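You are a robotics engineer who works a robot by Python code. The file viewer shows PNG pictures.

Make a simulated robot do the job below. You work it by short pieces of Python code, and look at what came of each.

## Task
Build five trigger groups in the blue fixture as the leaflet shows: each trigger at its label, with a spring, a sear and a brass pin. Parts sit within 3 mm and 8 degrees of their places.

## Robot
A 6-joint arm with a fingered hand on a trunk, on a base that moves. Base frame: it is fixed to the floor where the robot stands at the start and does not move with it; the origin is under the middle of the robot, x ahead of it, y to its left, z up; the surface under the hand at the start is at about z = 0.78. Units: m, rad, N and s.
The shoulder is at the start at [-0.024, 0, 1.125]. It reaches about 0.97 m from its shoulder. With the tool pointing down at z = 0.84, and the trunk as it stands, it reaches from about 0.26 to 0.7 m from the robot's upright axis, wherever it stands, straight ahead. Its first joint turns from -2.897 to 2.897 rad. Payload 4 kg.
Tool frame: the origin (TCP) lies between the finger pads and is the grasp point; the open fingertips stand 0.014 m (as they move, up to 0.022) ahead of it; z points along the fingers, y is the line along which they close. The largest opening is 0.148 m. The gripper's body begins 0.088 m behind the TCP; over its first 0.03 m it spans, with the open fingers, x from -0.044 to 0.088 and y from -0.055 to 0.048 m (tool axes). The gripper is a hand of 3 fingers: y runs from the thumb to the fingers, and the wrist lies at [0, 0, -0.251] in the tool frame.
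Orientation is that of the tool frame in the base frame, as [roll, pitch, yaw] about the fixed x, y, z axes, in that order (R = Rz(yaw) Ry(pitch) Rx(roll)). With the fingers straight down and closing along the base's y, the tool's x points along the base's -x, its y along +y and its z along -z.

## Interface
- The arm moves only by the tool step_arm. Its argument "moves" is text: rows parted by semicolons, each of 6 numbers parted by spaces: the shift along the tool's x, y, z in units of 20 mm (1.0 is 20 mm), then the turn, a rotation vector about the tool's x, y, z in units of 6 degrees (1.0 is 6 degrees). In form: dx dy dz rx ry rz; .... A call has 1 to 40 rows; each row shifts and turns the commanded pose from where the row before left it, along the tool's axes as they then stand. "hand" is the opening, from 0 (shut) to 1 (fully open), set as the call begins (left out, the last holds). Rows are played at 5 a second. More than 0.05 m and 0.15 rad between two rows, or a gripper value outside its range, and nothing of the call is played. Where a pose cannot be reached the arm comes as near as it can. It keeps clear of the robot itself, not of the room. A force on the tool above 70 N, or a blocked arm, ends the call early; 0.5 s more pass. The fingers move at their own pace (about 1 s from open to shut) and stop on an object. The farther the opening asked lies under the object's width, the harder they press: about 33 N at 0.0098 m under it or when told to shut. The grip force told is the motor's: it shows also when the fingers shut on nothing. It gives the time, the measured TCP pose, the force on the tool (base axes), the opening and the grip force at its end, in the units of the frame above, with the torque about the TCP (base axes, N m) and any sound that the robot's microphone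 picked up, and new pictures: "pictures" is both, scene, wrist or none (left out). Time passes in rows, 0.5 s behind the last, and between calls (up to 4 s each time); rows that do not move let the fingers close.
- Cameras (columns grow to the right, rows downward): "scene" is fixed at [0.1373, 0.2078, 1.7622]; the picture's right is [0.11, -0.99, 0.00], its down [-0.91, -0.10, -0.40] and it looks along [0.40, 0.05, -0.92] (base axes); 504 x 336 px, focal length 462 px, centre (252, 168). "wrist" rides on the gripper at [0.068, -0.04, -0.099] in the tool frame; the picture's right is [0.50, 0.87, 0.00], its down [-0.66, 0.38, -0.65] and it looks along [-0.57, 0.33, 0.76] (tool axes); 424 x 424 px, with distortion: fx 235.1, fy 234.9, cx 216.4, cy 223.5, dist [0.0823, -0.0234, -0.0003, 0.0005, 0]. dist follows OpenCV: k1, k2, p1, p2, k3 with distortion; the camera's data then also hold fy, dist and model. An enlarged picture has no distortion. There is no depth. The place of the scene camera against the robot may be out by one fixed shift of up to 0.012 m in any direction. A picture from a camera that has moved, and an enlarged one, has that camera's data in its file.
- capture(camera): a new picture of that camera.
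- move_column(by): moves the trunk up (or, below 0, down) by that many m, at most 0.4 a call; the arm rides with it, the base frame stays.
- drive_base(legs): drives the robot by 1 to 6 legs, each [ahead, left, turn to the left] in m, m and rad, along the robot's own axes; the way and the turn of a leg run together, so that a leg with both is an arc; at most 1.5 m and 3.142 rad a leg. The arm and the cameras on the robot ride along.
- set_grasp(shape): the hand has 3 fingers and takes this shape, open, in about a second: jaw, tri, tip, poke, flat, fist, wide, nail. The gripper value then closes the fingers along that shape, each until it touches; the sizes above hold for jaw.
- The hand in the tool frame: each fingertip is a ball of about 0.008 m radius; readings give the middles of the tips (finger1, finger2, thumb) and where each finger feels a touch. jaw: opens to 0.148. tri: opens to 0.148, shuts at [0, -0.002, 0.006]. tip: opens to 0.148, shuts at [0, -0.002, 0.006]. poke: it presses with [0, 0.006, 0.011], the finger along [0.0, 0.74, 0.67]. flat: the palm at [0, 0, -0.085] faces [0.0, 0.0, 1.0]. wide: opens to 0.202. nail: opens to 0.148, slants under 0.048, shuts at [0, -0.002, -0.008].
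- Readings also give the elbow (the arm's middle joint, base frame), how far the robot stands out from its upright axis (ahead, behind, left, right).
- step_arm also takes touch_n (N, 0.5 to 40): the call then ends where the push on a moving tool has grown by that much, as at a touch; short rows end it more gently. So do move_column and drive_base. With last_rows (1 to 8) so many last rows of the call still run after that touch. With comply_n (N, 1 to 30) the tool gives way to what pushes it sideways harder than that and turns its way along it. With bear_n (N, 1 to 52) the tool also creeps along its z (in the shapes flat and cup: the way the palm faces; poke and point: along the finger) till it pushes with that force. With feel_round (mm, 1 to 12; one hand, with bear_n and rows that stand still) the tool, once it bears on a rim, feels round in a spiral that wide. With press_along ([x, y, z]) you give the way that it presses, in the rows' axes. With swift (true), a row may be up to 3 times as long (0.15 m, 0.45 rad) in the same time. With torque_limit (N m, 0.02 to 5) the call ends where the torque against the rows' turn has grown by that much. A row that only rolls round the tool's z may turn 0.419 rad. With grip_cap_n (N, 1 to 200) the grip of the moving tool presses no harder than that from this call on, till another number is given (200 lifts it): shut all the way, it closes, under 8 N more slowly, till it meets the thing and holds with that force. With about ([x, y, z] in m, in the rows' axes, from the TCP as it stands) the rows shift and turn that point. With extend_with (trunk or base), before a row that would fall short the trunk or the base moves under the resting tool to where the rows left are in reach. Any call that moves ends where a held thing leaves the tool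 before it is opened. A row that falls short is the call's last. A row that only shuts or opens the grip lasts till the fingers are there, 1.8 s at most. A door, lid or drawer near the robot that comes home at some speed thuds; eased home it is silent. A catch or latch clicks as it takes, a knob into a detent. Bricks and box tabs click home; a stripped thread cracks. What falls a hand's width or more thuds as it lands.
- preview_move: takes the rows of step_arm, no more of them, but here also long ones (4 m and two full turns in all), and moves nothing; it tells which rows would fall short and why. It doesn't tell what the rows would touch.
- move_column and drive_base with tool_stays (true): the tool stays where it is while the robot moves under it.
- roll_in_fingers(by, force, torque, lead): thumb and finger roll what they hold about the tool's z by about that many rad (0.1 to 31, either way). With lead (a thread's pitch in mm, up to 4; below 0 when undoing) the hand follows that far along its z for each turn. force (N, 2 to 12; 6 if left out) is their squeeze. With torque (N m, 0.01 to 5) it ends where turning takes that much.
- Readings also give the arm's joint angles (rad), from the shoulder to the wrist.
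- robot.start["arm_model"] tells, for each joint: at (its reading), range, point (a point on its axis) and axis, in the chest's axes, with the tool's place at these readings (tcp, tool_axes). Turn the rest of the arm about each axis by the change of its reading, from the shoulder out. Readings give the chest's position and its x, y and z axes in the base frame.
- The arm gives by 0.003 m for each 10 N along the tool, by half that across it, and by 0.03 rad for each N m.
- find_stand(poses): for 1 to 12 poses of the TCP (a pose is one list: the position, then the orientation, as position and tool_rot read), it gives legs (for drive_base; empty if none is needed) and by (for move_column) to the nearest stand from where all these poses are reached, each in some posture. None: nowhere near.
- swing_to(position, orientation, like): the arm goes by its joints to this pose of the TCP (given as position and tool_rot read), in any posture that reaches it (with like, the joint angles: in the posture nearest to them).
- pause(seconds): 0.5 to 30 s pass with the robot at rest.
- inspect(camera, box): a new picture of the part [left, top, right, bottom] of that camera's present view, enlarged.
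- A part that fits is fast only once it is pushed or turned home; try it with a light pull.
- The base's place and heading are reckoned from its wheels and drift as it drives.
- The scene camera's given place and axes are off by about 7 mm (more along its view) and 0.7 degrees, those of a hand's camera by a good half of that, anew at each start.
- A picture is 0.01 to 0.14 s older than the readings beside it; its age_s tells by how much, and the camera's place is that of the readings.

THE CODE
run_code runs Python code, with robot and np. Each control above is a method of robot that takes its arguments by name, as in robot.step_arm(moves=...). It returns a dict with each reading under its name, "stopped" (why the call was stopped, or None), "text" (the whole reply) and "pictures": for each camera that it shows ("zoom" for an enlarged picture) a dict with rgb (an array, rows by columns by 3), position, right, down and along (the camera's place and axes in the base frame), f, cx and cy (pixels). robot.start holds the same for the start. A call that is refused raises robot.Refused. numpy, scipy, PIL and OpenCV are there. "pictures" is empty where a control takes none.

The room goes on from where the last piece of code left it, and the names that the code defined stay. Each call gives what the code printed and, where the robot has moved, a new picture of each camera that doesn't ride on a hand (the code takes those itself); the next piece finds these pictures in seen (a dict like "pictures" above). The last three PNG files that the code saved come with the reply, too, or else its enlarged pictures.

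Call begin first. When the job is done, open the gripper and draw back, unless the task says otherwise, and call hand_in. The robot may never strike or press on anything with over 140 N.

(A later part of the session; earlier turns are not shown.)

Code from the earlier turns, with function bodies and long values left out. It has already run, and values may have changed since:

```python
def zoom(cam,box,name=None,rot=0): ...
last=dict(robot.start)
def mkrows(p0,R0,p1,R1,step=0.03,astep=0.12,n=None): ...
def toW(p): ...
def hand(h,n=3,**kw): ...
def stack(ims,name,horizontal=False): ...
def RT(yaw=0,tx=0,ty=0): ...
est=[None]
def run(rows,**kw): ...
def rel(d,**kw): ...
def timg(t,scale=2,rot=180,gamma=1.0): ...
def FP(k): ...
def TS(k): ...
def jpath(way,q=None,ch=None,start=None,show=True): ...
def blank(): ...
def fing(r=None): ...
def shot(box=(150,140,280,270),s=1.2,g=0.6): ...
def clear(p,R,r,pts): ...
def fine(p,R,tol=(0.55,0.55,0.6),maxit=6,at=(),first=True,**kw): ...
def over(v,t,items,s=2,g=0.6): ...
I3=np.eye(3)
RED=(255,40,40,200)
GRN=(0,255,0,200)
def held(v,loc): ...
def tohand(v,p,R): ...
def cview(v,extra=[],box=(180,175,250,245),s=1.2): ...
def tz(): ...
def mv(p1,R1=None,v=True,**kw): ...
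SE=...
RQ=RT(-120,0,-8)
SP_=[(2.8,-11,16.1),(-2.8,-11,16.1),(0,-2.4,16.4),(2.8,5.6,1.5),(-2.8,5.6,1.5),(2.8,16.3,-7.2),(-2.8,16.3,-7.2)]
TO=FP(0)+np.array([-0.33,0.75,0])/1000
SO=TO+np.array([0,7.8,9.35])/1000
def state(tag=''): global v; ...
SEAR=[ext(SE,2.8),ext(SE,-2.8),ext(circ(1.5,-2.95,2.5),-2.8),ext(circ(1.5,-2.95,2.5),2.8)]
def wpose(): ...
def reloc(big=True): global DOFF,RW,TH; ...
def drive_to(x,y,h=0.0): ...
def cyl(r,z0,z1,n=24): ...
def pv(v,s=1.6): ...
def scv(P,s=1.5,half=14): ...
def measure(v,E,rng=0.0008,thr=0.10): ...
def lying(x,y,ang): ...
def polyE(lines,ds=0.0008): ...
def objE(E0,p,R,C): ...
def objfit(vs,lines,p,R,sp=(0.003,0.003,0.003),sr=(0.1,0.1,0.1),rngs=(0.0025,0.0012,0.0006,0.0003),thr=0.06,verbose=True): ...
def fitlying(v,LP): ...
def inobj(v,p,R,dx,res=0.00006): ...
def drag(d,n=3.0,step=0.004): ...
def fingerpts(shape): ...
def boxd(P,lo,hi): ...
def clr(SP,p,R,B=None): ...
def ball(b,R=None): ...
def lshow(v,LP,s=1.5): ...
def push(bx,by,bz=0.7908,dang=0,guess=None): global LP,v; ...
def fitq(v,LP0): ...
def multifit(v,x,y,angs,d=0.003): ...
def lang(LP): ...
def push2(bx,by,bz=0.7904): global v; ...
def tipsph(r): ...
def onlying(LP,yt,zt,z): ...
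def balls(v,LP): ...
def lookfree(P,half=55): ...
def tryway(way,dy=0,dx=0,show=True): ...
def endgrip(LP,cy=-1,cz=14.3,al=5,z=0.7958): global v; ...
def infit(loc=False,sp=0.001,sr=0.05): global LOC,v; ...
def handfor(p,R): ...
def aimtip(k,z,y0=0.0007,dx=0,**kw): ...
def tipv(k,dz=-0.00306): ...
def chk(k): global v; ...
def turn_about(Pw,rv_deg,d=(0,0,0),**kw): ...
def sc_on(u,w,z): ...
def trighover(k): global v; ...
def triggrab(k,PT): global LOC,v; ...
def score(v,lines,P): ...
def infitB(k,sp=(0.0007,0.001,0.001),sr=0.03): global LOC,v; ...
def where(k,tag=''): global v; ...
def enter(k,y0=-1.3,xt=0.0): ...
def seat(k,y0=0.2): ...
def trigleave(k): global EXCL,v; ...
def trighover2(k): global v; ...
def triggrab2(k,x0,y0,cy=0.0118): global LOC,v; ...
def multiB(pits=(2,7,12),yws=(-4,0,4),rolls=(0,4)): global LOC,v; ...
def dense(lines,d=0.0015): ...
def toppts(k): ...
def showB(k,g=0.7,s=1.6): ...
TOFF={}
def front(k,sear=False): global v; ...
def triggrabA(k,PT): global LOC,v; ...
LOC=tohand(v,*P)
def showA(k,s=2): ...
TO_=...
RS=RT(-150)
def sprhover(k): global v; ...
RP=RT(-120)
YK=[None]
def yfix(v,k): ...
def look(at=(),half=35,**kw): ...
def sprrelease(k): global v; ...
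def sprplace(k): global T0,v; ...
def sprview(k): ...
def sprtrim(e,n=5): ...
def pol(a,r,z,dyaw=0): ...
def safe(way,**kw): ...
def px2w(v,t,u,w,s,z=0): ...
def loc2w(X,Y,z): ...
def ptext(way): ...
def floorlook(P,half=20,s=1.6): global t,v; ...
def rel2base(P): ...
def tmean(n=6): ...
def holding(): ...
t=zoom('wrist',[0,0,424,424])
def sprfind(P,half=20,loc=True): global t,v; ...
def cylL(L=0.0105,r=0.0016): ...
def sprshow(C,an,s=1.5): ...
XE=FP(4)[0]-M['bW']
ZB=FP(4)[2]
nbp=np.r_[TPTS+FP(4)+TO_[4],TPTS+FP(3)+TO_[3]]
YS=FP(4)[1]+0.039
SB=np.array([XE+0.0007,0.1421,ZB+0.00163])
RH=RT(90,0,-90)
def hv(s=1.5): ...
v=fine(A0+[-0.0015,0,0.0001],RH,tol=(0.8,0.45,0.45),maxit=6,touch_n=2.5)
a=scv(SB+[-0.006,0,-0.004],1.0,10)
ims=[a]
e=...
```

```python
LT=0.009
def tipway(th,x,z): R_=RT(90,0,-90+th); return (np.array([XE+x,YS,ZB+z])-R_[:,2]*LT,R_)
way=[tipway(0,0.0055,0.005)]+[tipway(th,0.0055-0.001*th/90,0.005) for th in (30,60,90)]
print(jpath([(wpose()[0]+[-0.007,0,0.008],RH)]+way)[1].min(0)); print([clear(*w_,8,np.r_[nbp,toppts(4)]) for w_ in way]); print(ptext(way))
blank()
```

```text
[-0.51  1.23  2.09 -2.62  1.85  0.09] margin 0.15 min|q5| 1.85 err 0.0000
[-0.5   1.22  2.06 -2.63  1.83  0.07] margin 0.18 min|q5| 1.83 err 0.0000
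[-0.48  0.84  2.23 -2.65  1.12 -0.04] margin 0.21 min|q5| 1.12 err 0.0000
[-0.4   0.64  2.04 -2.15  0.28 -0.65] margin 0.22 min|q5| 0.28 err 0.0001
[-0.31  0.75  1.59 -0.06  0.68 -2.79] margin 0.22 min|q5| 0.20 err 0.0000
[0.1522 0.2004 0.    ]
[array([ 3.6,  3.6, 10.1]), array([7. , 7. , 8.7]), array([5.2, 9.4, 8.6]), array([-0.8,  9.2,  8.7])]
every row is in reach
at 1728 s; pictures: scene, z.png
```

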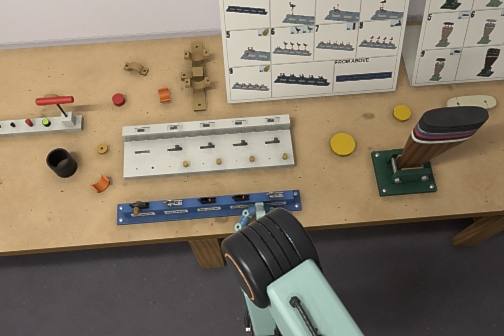

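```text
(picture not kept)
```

```python
def tipway(th,x,z): R_=RT(90,0,-90+th); return (np.array([XE+x,YS+0.0008,ZB+z])-R_[:,2]*LT,R_)
rel([-5.5,0,0],step=0.002,v=False); print(tz(),last['width'])
ok=all(q is not None for q in tz())
if ok:
    rel([0,0,10.5],step=0.004,v=False); mv(*tipway(0,0.0055,0.006),step=0.004,v=False); print(tz())
    p0,R0=wpose(); rows=[]
    for th in range(15,91,15):
        p1,R1=tipway(th,0.0055-0.001*th/90,0.007); rows+=mkrows(p0,R0,p1,R1,n=4); p0,R0=p1,R1
    r=run(rows); est[0]=(p1,R1); print(r['stopped'],tz(),last['width'])
    T0=np.array([XE+0.0045,YS+0.0008,ZB]); e=state('upright'); fing()
stack([shot((185,185,245,245),g=0.6),timg(zoom('wrist',[110,110,320,320]),1.2,gamma=0.6)],'a.png',True)
```

```text
[[1.1, -0.7, -3.1], [-1.6, 0.5, -3.3], [1.5, -1.8, -3.2]] 0.0
[[1.3, 0.1, -1.9], [-1.6, 0.6, -2.1], [0.7, -2.4, -2.0]]
None [[2.4, 0.1, -2.6], [-0.9, 1.9, -2.5], [1.1, -2.4, -0.2]] 0.0
upright off [ 0.63 -1.76 16.64] F [-0.1  0.  -0. ] gf 5.3 [[1.9, 0.0, -2.1], [-0.8, 1.6, -2.5], [0.8, -2.8, -1.4]]
  w 0.0 gf 5.3 r [5.9 7.4 6. ] z [-8.1 -9.3 -8.3] touch [[0.0019, 0.0, -0.0021], [-0.0008, 0.0016, -0.0025], [0.0008, -0.0028, -0.0014]] F [-0.1  0.  -0. ] T [0.02 0.03 0.03]
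at 1736 s; pictures: scene, a.png
```

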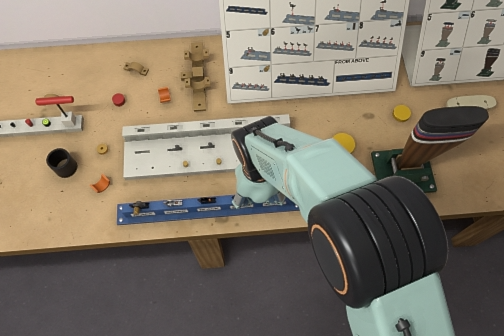

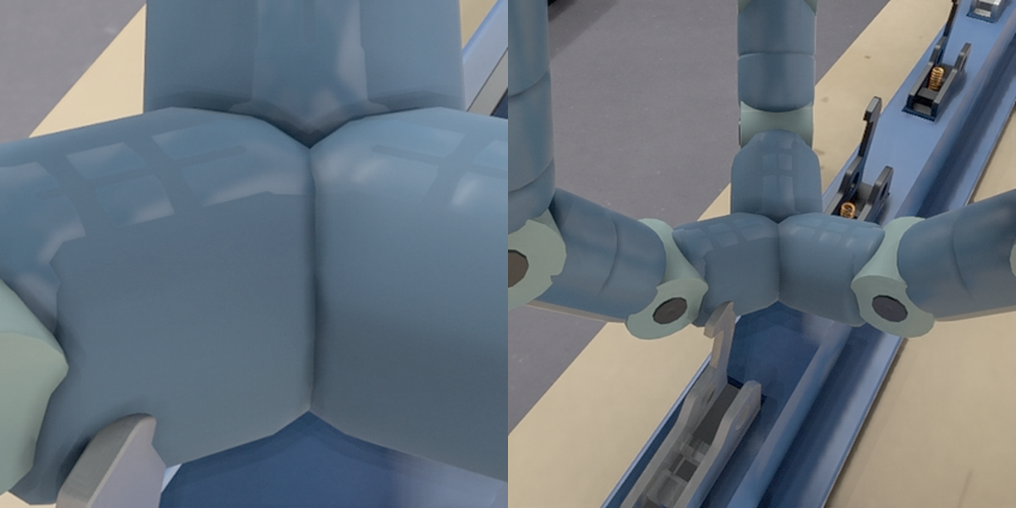

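```python
r=rel([-0.2,1.6,-6.5],step=0.002,touch_n=2.5,v=False); e=state('near')
r=rel([0,0,-5],step=0.0008,touch_n=2.5,v=False); e=state('stand'); print(r['stopped'])
if r['stopped'] and 5<e[2]<10:
    r=rel([0,0,-(e[2]-0.6)],step=0.0025,hand=0.024,v=False); e=state('caged'); fing()
    a=shot((185,165,245,225),g=0.5)
    hand(0.0,n=8,grip_cap_n=5,bear_n=3); e=state('shut'); tmean(3); fing()
    stack([a,shot((185,165,245,225),g=0.5)],'a.png',True)
else: blank()
```

```text
near off [ 0.73  0.81 11.42] F [0.1 0.2 0.2] gf 4.5 [[1.7, -1.1, -2.1], [-1.1, 0.4, -2.4], [1.2, -3.5, -0.3]]
t 1739.0 pW [512.5 145.2 831.5] F [ 0.4 -0.4 -0.1] gf 5.0 stopped in row 6: the force on the tool changed by as much a
stand off [ 1.4  -0.34  8.69] F [-0.1 -0.1  0.5] gf 5.4 [[1.4, -1.2, -2.4], [-1.0, 2.0, -2.7], [1.1, -3.4, -1.6]]
stopped in row 6: the force on the tool changed by as much as was asked; the commanded pose now lies on the row's line, as far along as the tool got
caged off [ 0.11 -0.19  1.8 ] F [-0.2  0.2  0.4] gf 0.0 [None, None, None]
  w 0.0032 gf 0.0 r [ 8.9 10.8  9.1] z [-7.7 -8.9 -8.4] touch None F [-0.2  0.2  0.4] T [0.01 0.01 0.01] 
shut off [ 0.44 -0.17 -0.95] F [ 0.3 -0.2  2.8] gf 5.2 [[0.6, 2.2, -7.6], [-2.2, 2.1, -6.9], [-1.7, -3.4, -6.5]]
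1746.2 w 0.0011 gf 5.2 [[1.1, 2.1, -7.0], [-2.2, 2.2, -7.2], [-1.0, -2.7, -6.2]]
  w 0.0011 gf 5.2 r [8.  7.5 7.4] z [-8.3 -9.1 -8. ] touch [[0.0008, 0.0015, -0.007], [-0.002, 0.0022, -0.0072], [-0.0013, -0.0026, -0.0057]] F [-0.2  0.   2.6] T [ 0.01 -0.02  0.04]
at 1746 s; pictures: scene, a.png
```

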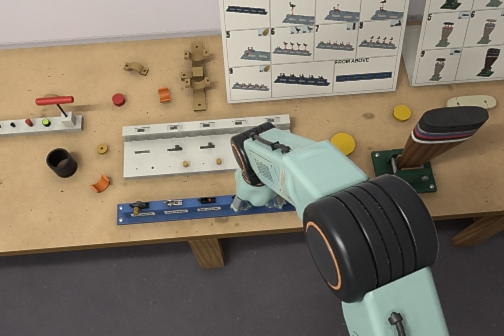

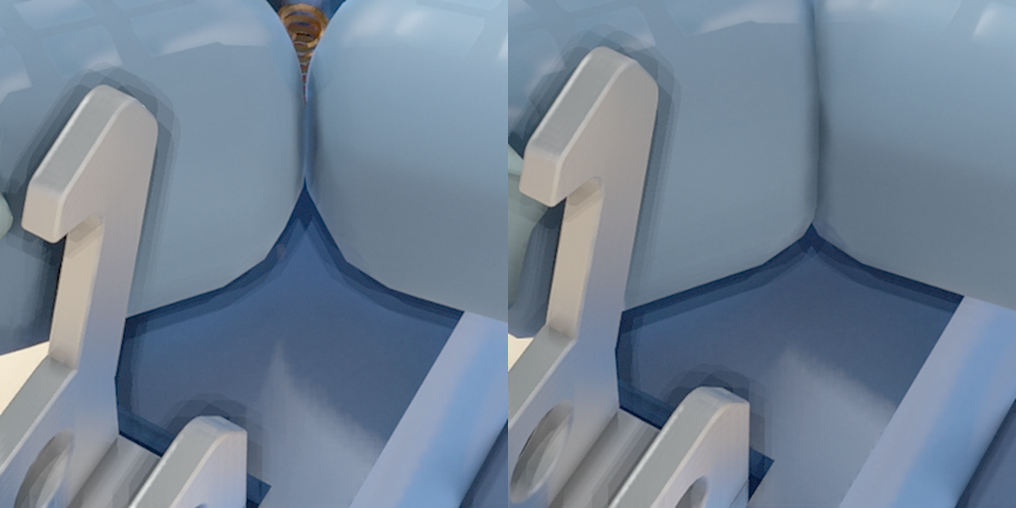

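```python
T0=v['pt'].copy(); T0[2]=ZB
hand(0.03,n=5); a=shot((185,155,245,215),g=0.5); e=state('open')
for i in range(5):
    if abs(e[0])<0.6 and abs(e[1])<0.6 and 1.2<e[2]<2.8: break
    rel([-e[0]*0.8,-e[1]*0.8,(2.0-e[2])*0.9],step=0.001,v=False); e=state('up')
b_=shot((185,155,245,215),g=0.5)
stack([a,b_],'a.png',True)
```

```text
open off [-0.2   0.01 -1.18] F [-0.3 -0.1  2.4] gf 0.0 [None, [-9.5, 3.1, -1.4], [-0.1, -8.3, -2.2]]
up off [ 0.6  -0.13  0.54] F [-0.  -0.1  0.4] gf 0.3 [None, None, None]
up off [-0.39 -0.04  1.6 ] F [0.1 0.3 0.2] gf 0.0 [None, None, None]
at 1751 s; pictures: scene, a.png
```

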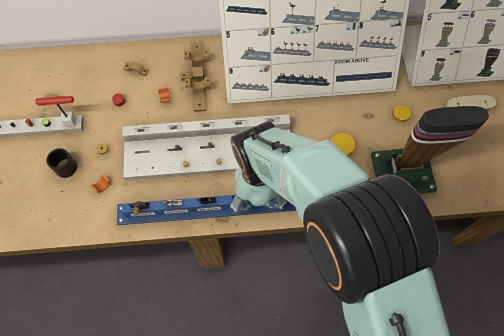

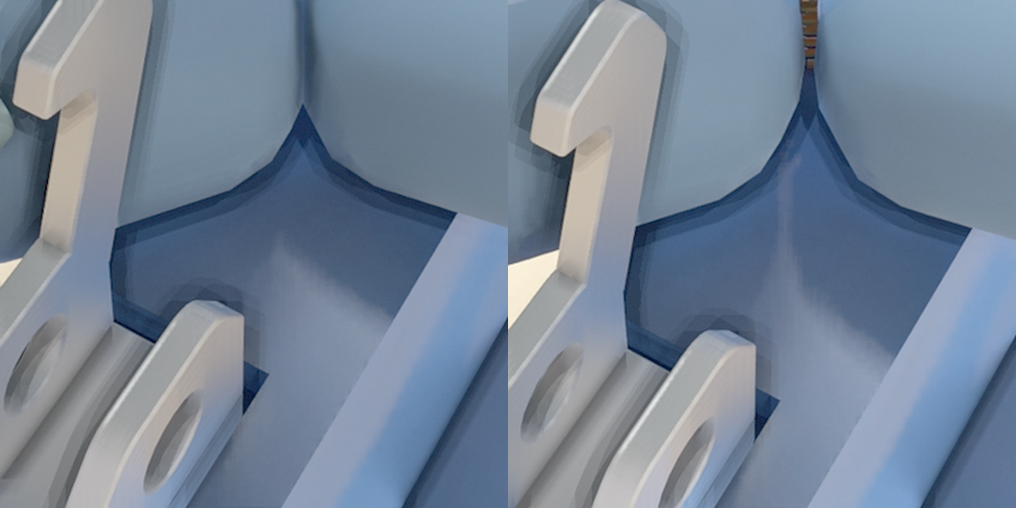

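```python
a=cview(v,box=(190,185,240,235),s=1.2)
hand(0.0,n=6,grip_cap_n=5); tmean(3); fing()
r=rel([-0.5,0.5,40],step=0.003,touch_n=3,v=False); print(r['stopped']); tmean(3); fing()
stack([a,shot((160,130,270,240),g=0.6)],'a.png',True)
```

```text
1753.8 w 0.0 gf 5.3 [[0.8, 1.9, -9.2], [-3.0, 0.2, -5.8], [-1.6, -1.2, -6.0]]
  w 0.0 gf 5.3 r [7.6 8.2 6.9] z [-9.  -7.6 -7.8] touch [[0.0009, 0.0016, -0.0086], [-0.0032, -0.0004, -0.0053], [-0.002, -0.001, -0.0059]] F [ 0.5 -0.   0.3] T [-0.03 -0.   -0.01] 
None
1758.6 w 0.0 gf 4.8 [[1.1, 2.2, -7.9], [-3.1, 0.2, -5.8], [-2.2, -0.9, -5.1]]
  w 0.0 gf 4.8 r [6.7 9.2 6.9] z [-8.8 -8.2 -7.8] touch [[0.0005, 0.0019, -0.0079], [-0.0027, 0.0002, -0.0056], [-0.0024, -0.0008, -0.0057]] F [0.2 0.  0. ] T [ 0.    0.05 -0.01]
at 1759 s; pictures: scene, a.png
```

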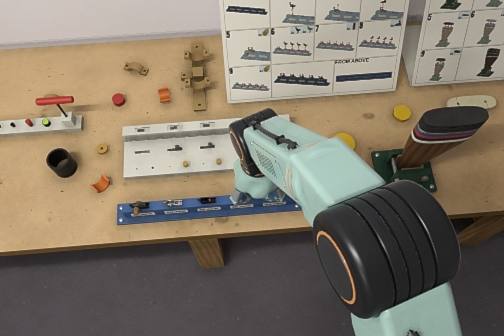

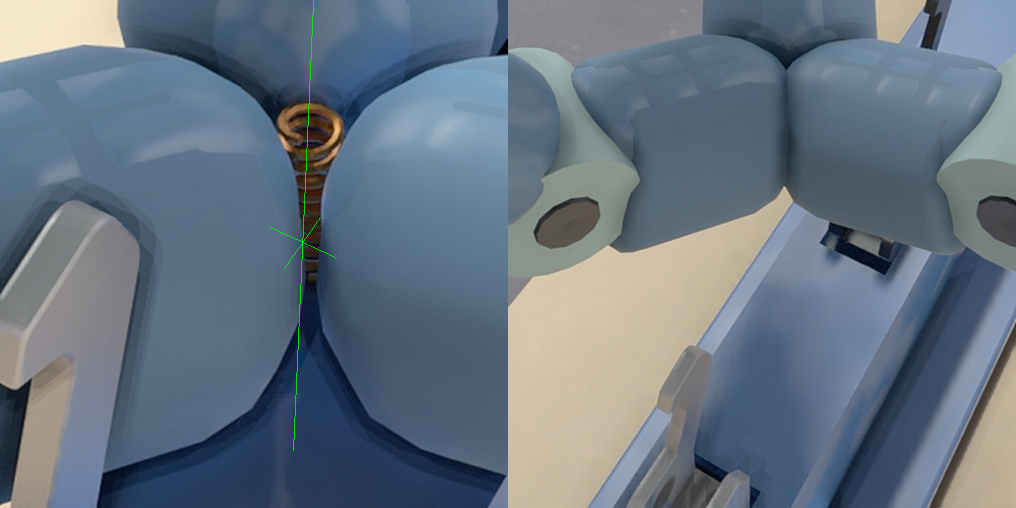

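```python
GG=np.array([0.567,0.125,0.78])
mv(GG+[0,0,0.09],RT(-30),v=False); mv(GG+[0,0,0.09],RS,v=False); print(tz())
v=look(verbose=False); print(clr(fingerpts([(az,[(37,90,9),(48,42,9),(32,12,8.5),(10,8,8)]) for az in (30,150,-90)]),GG,RS))
mv(GG+[0,0,0.006],RS,step=0.008,touch_n=3,v=False); T0=GG; e=state('near')
r=rel([0,0,-e[2]+0.3],step=0.0007,touch_n=2.5,v=False); e=state('down')
hand(0.026,n=5); a=cview(v,box=(190,185,240,235),s=1.2); e=state('open'); fing()
stack([a],'a.png',True)
```

```text
[[1.4, 1.6, -8.2], [-1.7, 1.0, -5.9], [-2.3, -1.2, -6.4]]
{'block': 5.1, 'plate': 1.5, 'tray': -10.5, 'pins': -7.9, 'table': 0.0}
t 1771.2 pW [566.2 125.2 792.6] F [-0.3  0.8  1.6] gf 4.9 stopped in row 11: the force on the tool changed by as much 
near off [-0.68  0.59 12.06] F [-0.4  0.6  1.8] gf 5.3 [[1.4, 1.6, -8.9], [-3.4, 1.3, -5.8], [-2.4, -0.8, -6.3]]
t 1772.9 pW [566.1 124.8 792.8] F [-0.4 -0.4  1.6] gf 5.2 stopped in row 3: the force on the tool changed by as much a
down off [-0.7   0.27 12.27] F [-0.3 -0.2  1.4] gf 4.9 [[1.2, 1.2, -8.1], [-3.1, 0.4, -5.2], [-2.3, -0.1, -5.8]]
open off [-0.74  0.39 12.38] F [-1.   0.3  0.9] gf 0.0 [[28.1, 17.2, -6.3], None, None]
  w 0.0042 gf 0.0 r [ 8.8 10.2  9.9] z [-8.6 -7.5 -7.7] touch [[0.0281, 0.0172, -0.0063], None, None] F [-1.   0.3  0.9] T [ 0.01 -0.07  0.  ]
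at 1775 s; pictures: scene, a.png
```

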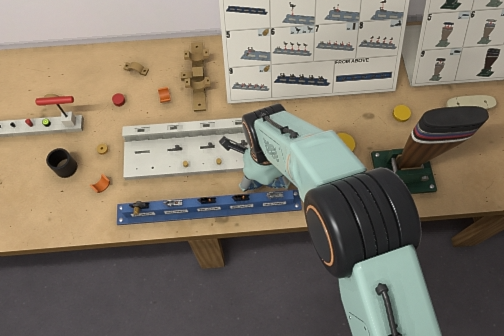

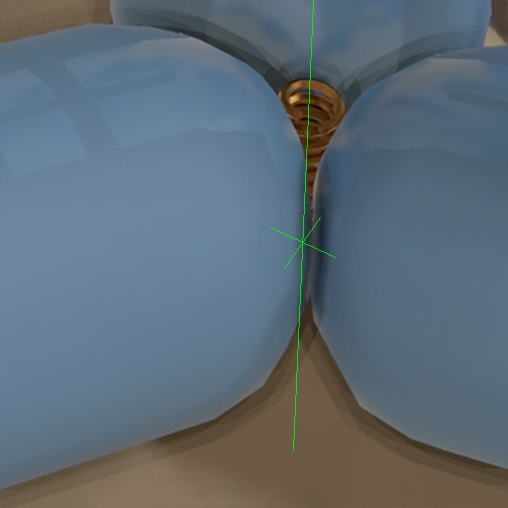

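```python
a=cview(v,box=(190,185,240,235),s=1.2)
stack([a,shot((175,160,255,240),g=0.6)],'a.png',True)
```

```text
at 1775 s; pictures: a.png
```

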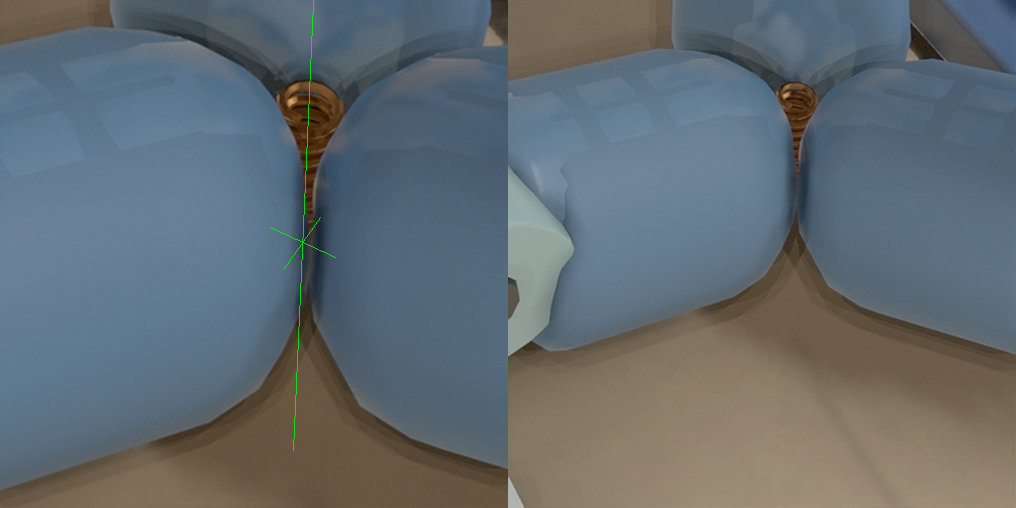

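```python
hand(0.0,n=6,grip_cap_n=4); rel([-1,0,10],step=0.003,v=False); tmean(3); fing()
if all(q is not None for q in tz()):
    e=sprplace(4); ok=sprtrim(e); print(ok,round(v['yfix']*1000,2)); stack([sprview(4)],'a.png')
else: blank()
```

```text
1779.5 w 0.0015 gf 3.4 [[1.0, 1.7, -9.0], [-1.9, 1.4, -9.4], [-0.2, -0.8, -8.7]]
  w 0.0015 gf 3.4 r [8.  8.9 6.4] z [-9.5 -9.1 -8.8] touch [[0.0013, 0.0013, -0.0093], [-0.0021, 0.0014, -0.0091], [-0.0009, -0.0009, -0.0093]] F [0.3 0.  0.2] T [-0.02  0.04  0.  ] 
[[0.9, 1.3, -8.2], [-1.6, 1.8, -9.7], [-0.4, -2.1, -7.7]]
  err [ 0.66 -0.2  -0.08] [-2.4  1.9  0.7] 127 F [ 0.7 -0.   0. ]
  err [-0.01  1.32  2.32] [-2.2  1.2  0.9] 92 F [-0.2 -0.1 -0.5]
  err [-0.25 -0.67 -0.64] [-2.4  1.4  0.5] 96 F [ 0.3 -0.3  0.1]
  err [-0.25 -0.65 -0.62] [-2.5  1.4  0.5] 96 F [-0.1 -0.1 -0.4]
  err [-0.14  0.4  -0.59] [-2.1  2.   0.7] 97 F [-0.2  0.1  0.1]
None
down off [0.81 0.22 7.91] F [ 0.2 -0.2  0.1] gf 2.9 [[1.4, 2.4, -8.3], [-2.7, 1.5, -9.0], [0.1, -1.0, -7.6]]
trim off [-0.2   0.38  8.04] F [-0.  -0.1  0. ] gf 3.0 [[0.9, 1.9, -8.3], [-2.0, 3.4, -8.7], [0.7, -1.4, -8.5]]
True -0.0
at 1792 s; pictures: scene, a.png
```

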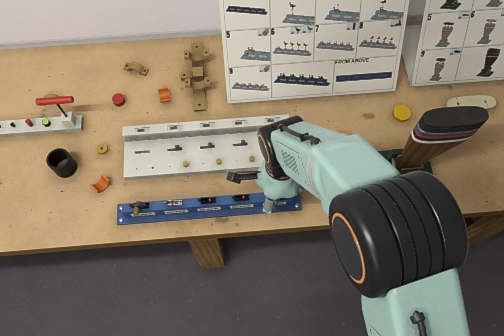

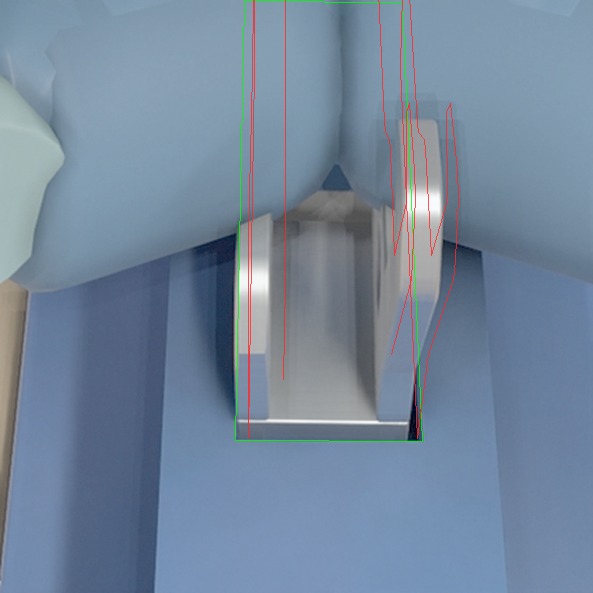

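```python
TO_[4]=np.array([0.42,-0.15,0])/1000; T0=FP(4)+TO_[4]+[0,-0.00355,0]
e=state(); ok=sprtrim(e); print(ok); stack([sprview(4)],'a.png')
```

```text
off [-0.98 -0.43  7.99] F [-0.2 -0.2 -0. ] gf 2.9 [[0.7, 1.9, -7.8], [-2.1, 1.9, -9.0], [-0.9, -0.7, -7.9]]
trim off [ 0.04 -0.56  7.95] F [ 0.   0.2 -0.2] gf 3.2 [[0.7, 1.7, -7.6], [-2.2, 2.3, -8.9], [0.1, -1.4, -7.9]]
True
at 1794 s; pictures: scene, a.png
```

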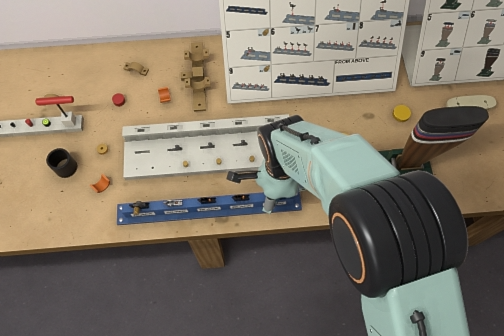

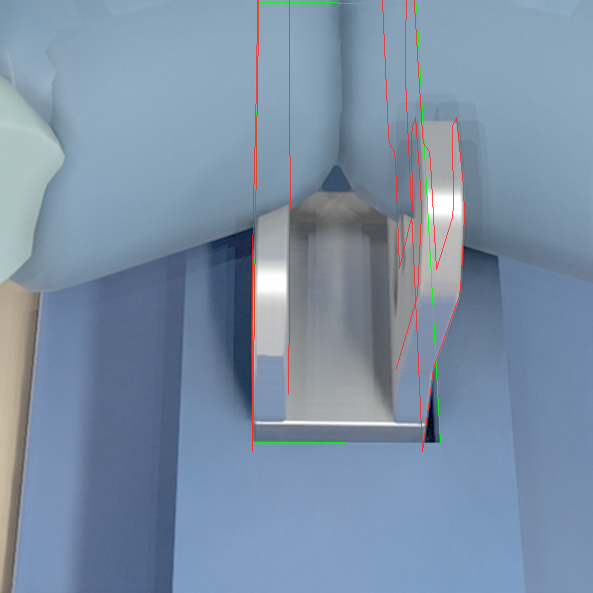

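```python
for i in range(5):
    if abs(e[0])<0.4 and -0.3<e[1]<0.65 and e[2]<9.3: break
    rel([-e[0]*0.8,(0.2-e[1])*0.9,(8.4-e[2])*0.5],step=0.0007,v=False); e=state('trim')
if abs(e[0])<0.4 and -0.3<e[1]<0.65 and e[2]<9.3: sprrelease(4); YK[0]=None
else: blank()
```

```text
trim off [0.23 0.48 9.64] F [-0.1 -0.2 -0. ] gf 3.7 [[0.2, 1.9, -8.3], [-1.8, 1.7, -8.2], [0.0, -0.4, -8.4]]
trim off [0.22 0.5  9.62] F [ 0.   0.1 -0. ] gf 2.8 [[2.1, 1.9, -7.6], [-2.0, 1.5, -9.4], [0.7, -0.7, -8.4]]
trim off [0.08 0.36 8.27] F [-0.2 -0.2  1. ] gf 3.2 [[0.6, 1.4, -8.4], [-2.0, 2.2, -8.9], [1.5, -2.8, -6.2]]
  w 0.0035 gf 0.1 r [ 9.  10.7  7.4] z [-9.1 -8.2 -9.6] touch [None, None, [0.0023, -0.0062, -0.004]] F [-0.1 -0.4  0.5] T [-0.01  0.    0.01] 
  w 0.0116 gf 0.1 r [13.3 13.8 13.9] z [-9.2 -8.2 -8.4] touch [None, None, [0.005, -0.0101, -0.001]] F [-0.1 -0.2  0.2] T [0.   0.02 0.02] 
None
at 1802 s; pictures: scene, a.png
```

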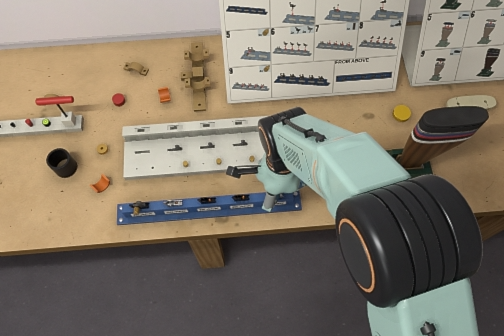

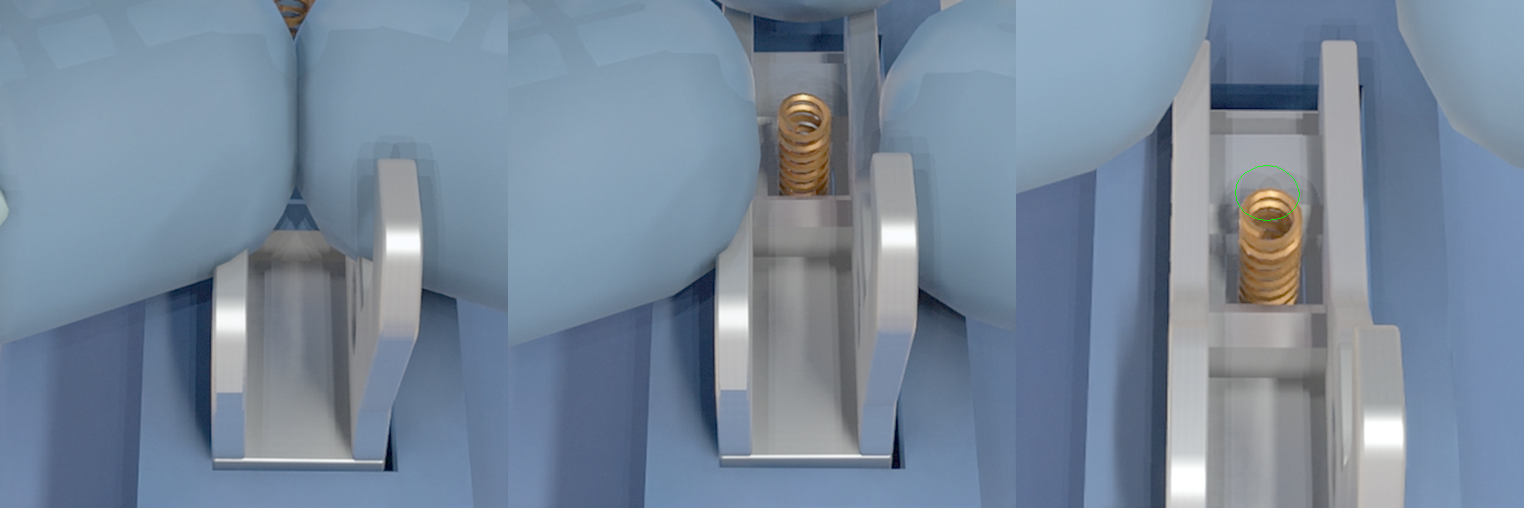

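```python
print('SO',SO,'TO',TO,'SP_',SP_,'RQ',np.round(RQ,3)); print(np.round(SE*1000,1).tolist() if np.abs(SE).max()<1 else SE.tolist())
p=wpose()[0]; mv([0.54,p[1],0.92],RT(-90),v=False); hand(0.24,n=3)
drive_to(0.04,0.21); v=reloc(); v=reloc(False)
p=wpose()[0]; mv([p[0],p[1],0.89],RT(-30),v=False)
ims=[]
for k in (1,2,3,4):
    im=front(k); ims.append(im.resize((450,450)))
stack(ims,'a.png',True)
```

```text
SO [0.5156 0.4013 0.8335] TO [0.5156 0.3935 0.8241] SP_ [(2.8, -11, 16.1), (-2.8, -11, 16.1), (0, -2.4, 16.4), (2.8, 5.6, 1.5), (-2.8, 5.6, 1.5), (2.8, 16.3, -7.2), (-2.8, 16.3, -7.2)] RQ [[ 0.495  0.858  0.139]
 [ 0.866 -0.5    0.   ]
 [ 0.07   0.121 -0.99 ]]
[[14.5, -7.5], [5.6, 1.5], [-0.3, 2.6], [-4.5, 4.8], [-6.3, 6.8], [-6.8, 13.5], [-6.2, 14.4], [-2.4, 16.3], [-6.3, 19.0], [-11.6, 15.5], [-12.2, 7.8], [-13.0, 6.0], [-16.6, 3.0], [-16.6, -3.0], [-15.5, -5.5], [-2.0, -5.5], [1.5, -7.7], [14.5, -7.5]]
None [ 0.0373  0.2108 -0.0056]
look: TCP [572.38 333.51 920.37] corr [-1.7 -3.4  0.5 -0.5  1.9  2.2] edges (537, 0.99)
TH 0.206382466259202 DOFF [-1.4739  2.244   0.4783] base [ 0.0361  0.2064 -0.0034]
look: TCP [572.37 333.49 920.37] corr [-0.  -0.  -0.  -0.6  1.8  0. ] edges (537, 0.99)
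TH 0.20636253808123728 DOFF [-1.4714  2.2108  0.4321] base [ 0.0361  0.2064 -0.0034]
1 (403, 0.91) offset [ 0.11  0.82 -0.37] [-1.8  0.5 -0.5]
2 (437, 0.91) offset [ 0.26  0.41 -0.19] [-1.   0.5 -0.4]
3 (393, 0.92) offset [ 0.26  0.38 -0.3 ] [-0.8  0.5  0.2]
4 (289, 0.87) offset [ 0.35  0.57 -0.36] [-0.7  0.5 -0.4]
at 1817 s; pictures: scene, a.png
```

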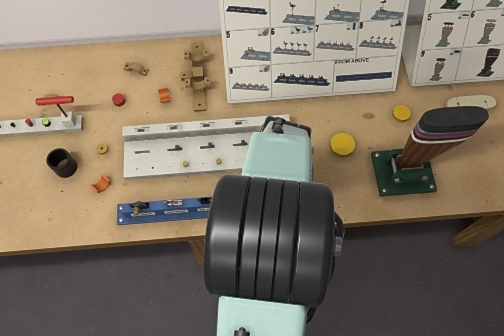

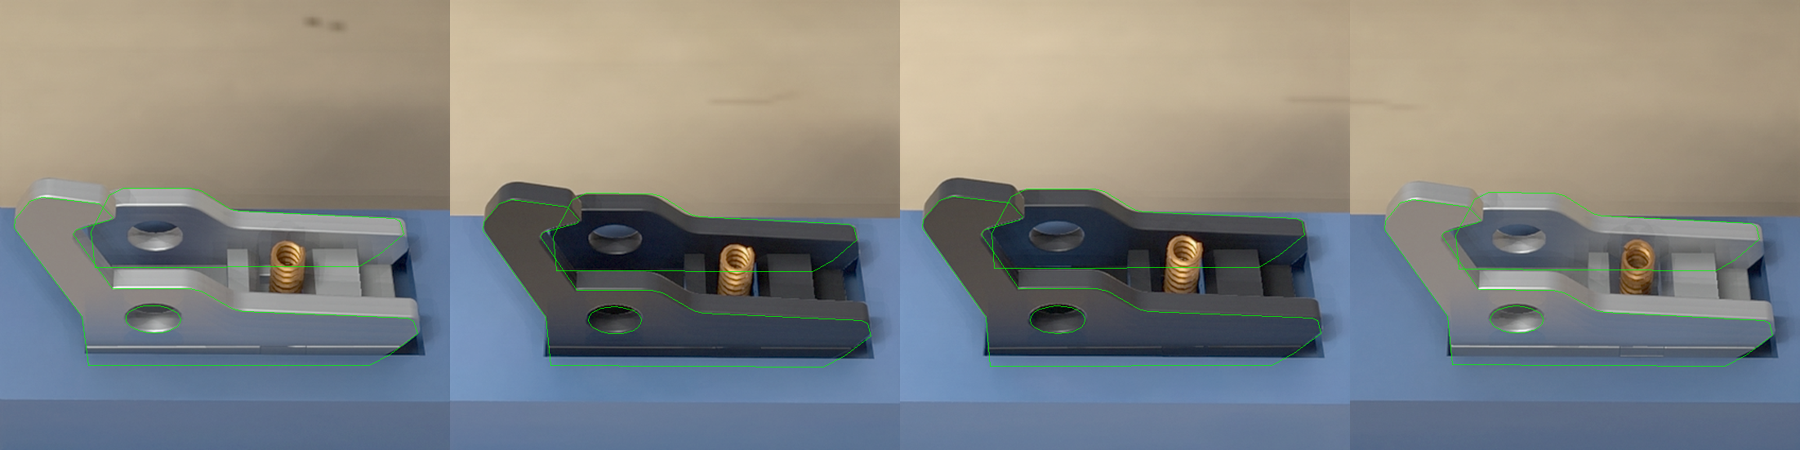

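```python
for k in (1,2,3,4): TO_[k][1]=TOFF[k][1]
def searhover(k):
    global v
    YK[0]=None; G=TS(k)+[-0.0004,-0.0085,0.006]
    p=wpose()[0]; mv([p[0],p[1],max(p[2],0.885)],wpose()[1],v=False); mv(G+[0,0,0.075],RQ,v=False); hand(0.085,n=3); mv(G+[0,0,0.022],RQ,v=False)
    v=look(at=[TS(k)+[0,-0.002,0.008]],half=35)
    return over(v,v['tiles'][-1],[(SEAR[:2],TS(k),I3,GRN)],s=1.5,g=0.7)
a=searhover(1); stack([a,timg(zoom('wrist',[0,0,424,424]),1.5,gamma=0.7)],'a.png',True)
```

```text
look: TCP [657.79 315.17 826.08] corr [ 0.2 -0.8  0.5 -1.3 -0.2  0.4] edges (330, 0.96)
at 1823 s; pictures: scene, a.png
```

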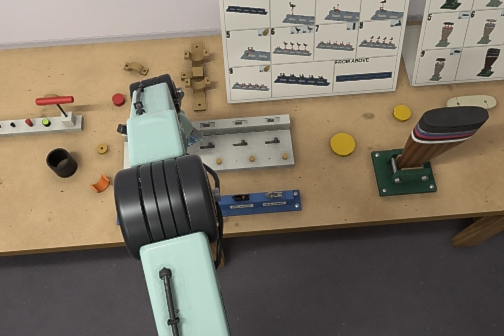

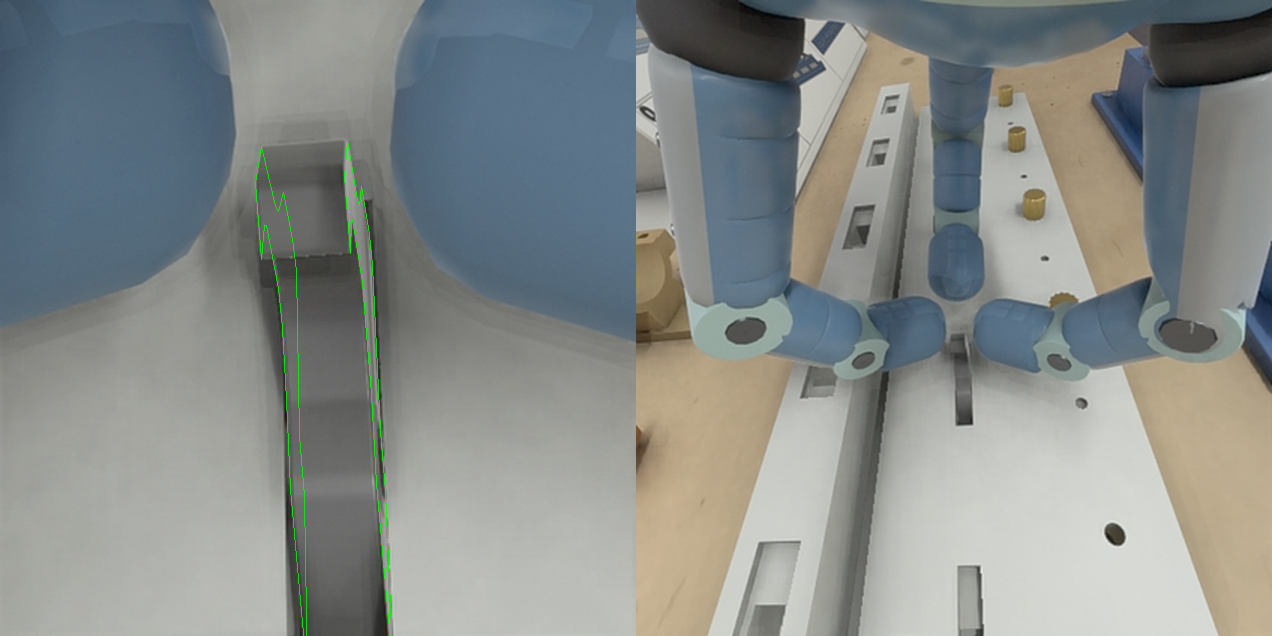

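```python
def seargrab(k):
    global v,LOC
    G=TS(k)+[-0.0004,-0.0085,0.006]
    v=fine(G+[0,0,0.016],RQ,tol=(0.7,0.8,1.2),maxit=4)
    r=mv(G+[0,0,0.001],RQ,step=0.003,touch_n=2.5,v=False)
    if r['stopped']: fing(); raise RuntimeError('touch')
    v=fine(G,RQ,tol=(0.55,0.6,0.6),maxit=6,first=False,touch_n=2.5); LOC=tohand(v,TS(k),I3); print('TCP-sear',np.round((v['pt']-TS(k))*1000,2))
    hand(0.0,n=6,grip_cap_n=8); fing()
    rel([0,0,4],step=0.0015,v=False); rel([0,-1,0],v=False); rel([0,0,14],step=0.002,v=False); fing()
    rel([0,0,25],step=0.005,v=False); fing()
def searshow(s=2,g=0.7,extra=[]):
    global v,t
    v=look(verbose=False); t=zoom('wrist',[172,160,262,250]); v['tiles'].append(t)
    return [over(v,t,[(SEAR[:2],*held(v,LOC),RED)]+extra,s=s,g=g),timg(t,s,gamma=g)]
seargrab(1); stack(searshow(),'a.png',True)
```

```text
err [-0.56 -0.18  0.9 ] [-0.3  0.5 -1.6] 321 F [-0.1 -0.3 -0.3]
  err [ 0.76 -0.14  0.84] [-0.3 -0.  -1.7] 261 F [-0.5 -0.1  0.3]
  err [-0.01 -0.58  0.67] [-0.3  0.3 -1.6] 271 F [ 0.2 -0.4 -0.2]
  err [ 0.   -0.56 -0.3 ] [-0.3 -0.1 -1.6] 269 F [-0.3  0.  -0.1]
TCP-sear [-0.4  -9.06  5.7 ]
  w 0.0038 gf 5.3 r [10.1  8.4  9.5] z [-8.7 -8.9 -7.8] touch [[0.0036, 0.0012, -0.0074], [-0.0025, 0.0009, -0.0056], [0.0022, -0.004, -0.0063]] F [-0.2 -0.   0. ] T [-0.01  0.01 -0.04] 
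  w 0.0038 gf 6.0 r [10.1  8.4  9.5] z [-8.7 -8.9 -7.8] touch [[0.0045, 0.0008, -0.0084], [-0.003, 0.0005, -0.0069], [0.0018, -0.004, -0.0071]] F [ 0.   0.  -0.1] T [ 0.02  0.01 -0.02] 
  w 0.0038 gf 5.6 r [10.1  8.4  9.5] z [-8.7 -8.9 -7.8] touch [[0.0043, 0.0015, -0.0083], [-0.0031, 0.0, -0.007], [0.0022, -0.0038, -0.0068]] F [0.1 0.4 0.2] T [ 0.02  0.03 -0.04]
at 1836 s; pictures: scene, a.png
```

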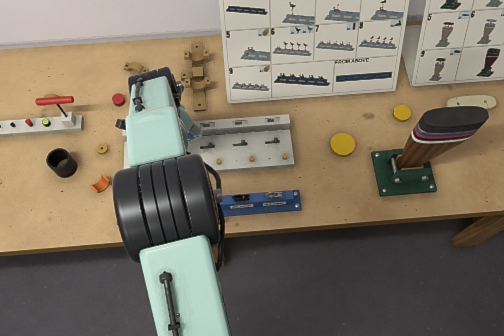

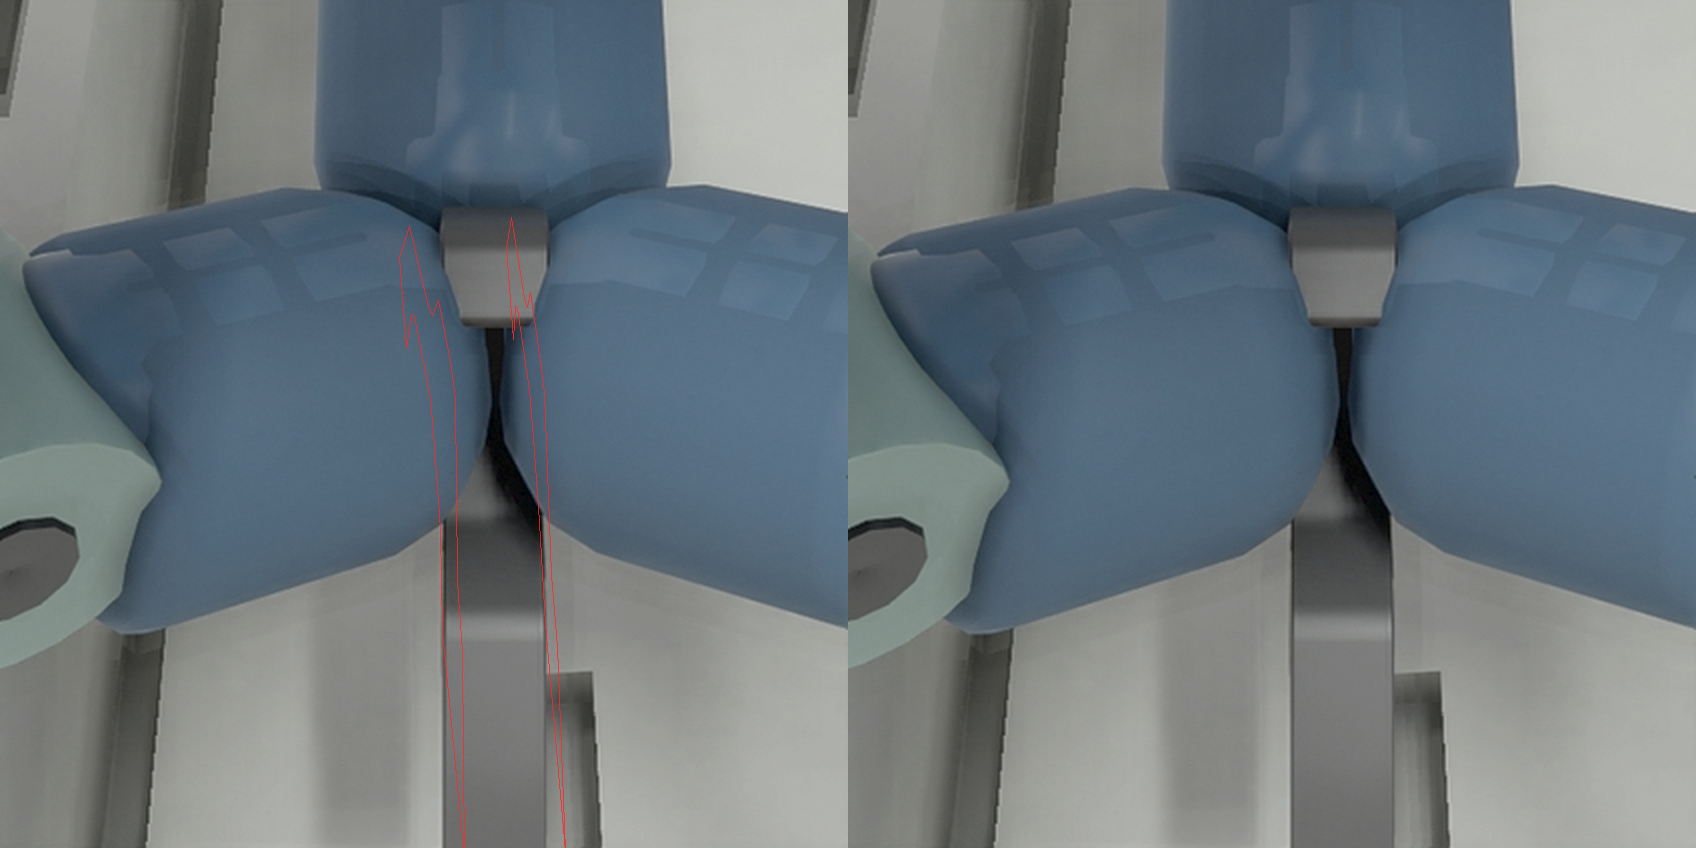

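```python
def searshow(s=2,g=0.7,extra=[]):
    global v,t
    v=look(verbose=False); t=zoom('wrist',[160,130,270,240]); v['tiles'].append(t)
    return [over(v,t,[(SEAR[:2],*held(v,LOC),RED)]+extra,s=s,g=g),timg(t,s,gamma=g)]
# first guess: sear square with the hand
P0=(np.array([0,0.0090,-0.0057]),I3); LOC=(RP.T@P0[0],RP.T@P0[1])
def SEAT(k): return FP(k)+TO_[k]+[0,0.0078,0.00935]
p=wpose()[0]; mv([p[0],p[1],0.885],RQ,step=0.008,v=False)
mv(SEAT(1)+[0,-0.009,0.050],RP,step=0.015,v=False); fing(); YK[0]=None
stack(searshow(),'a.png',True)
```

```text
w 0.0034 gf 5.3 r [10.1  8.7  9.5] z [-8.7 -8.8 -7.8] touch [[0.0041, 0.0008, -0.0079], [-0.0035, 0.0016, -0.0065], [0.0018, -0.0047, -0.0072]] F [ 0.2  0.2 -1. ] T [ 0.03 -0.03  0.02]
at 1840 s; pictures: scene, a.png
```

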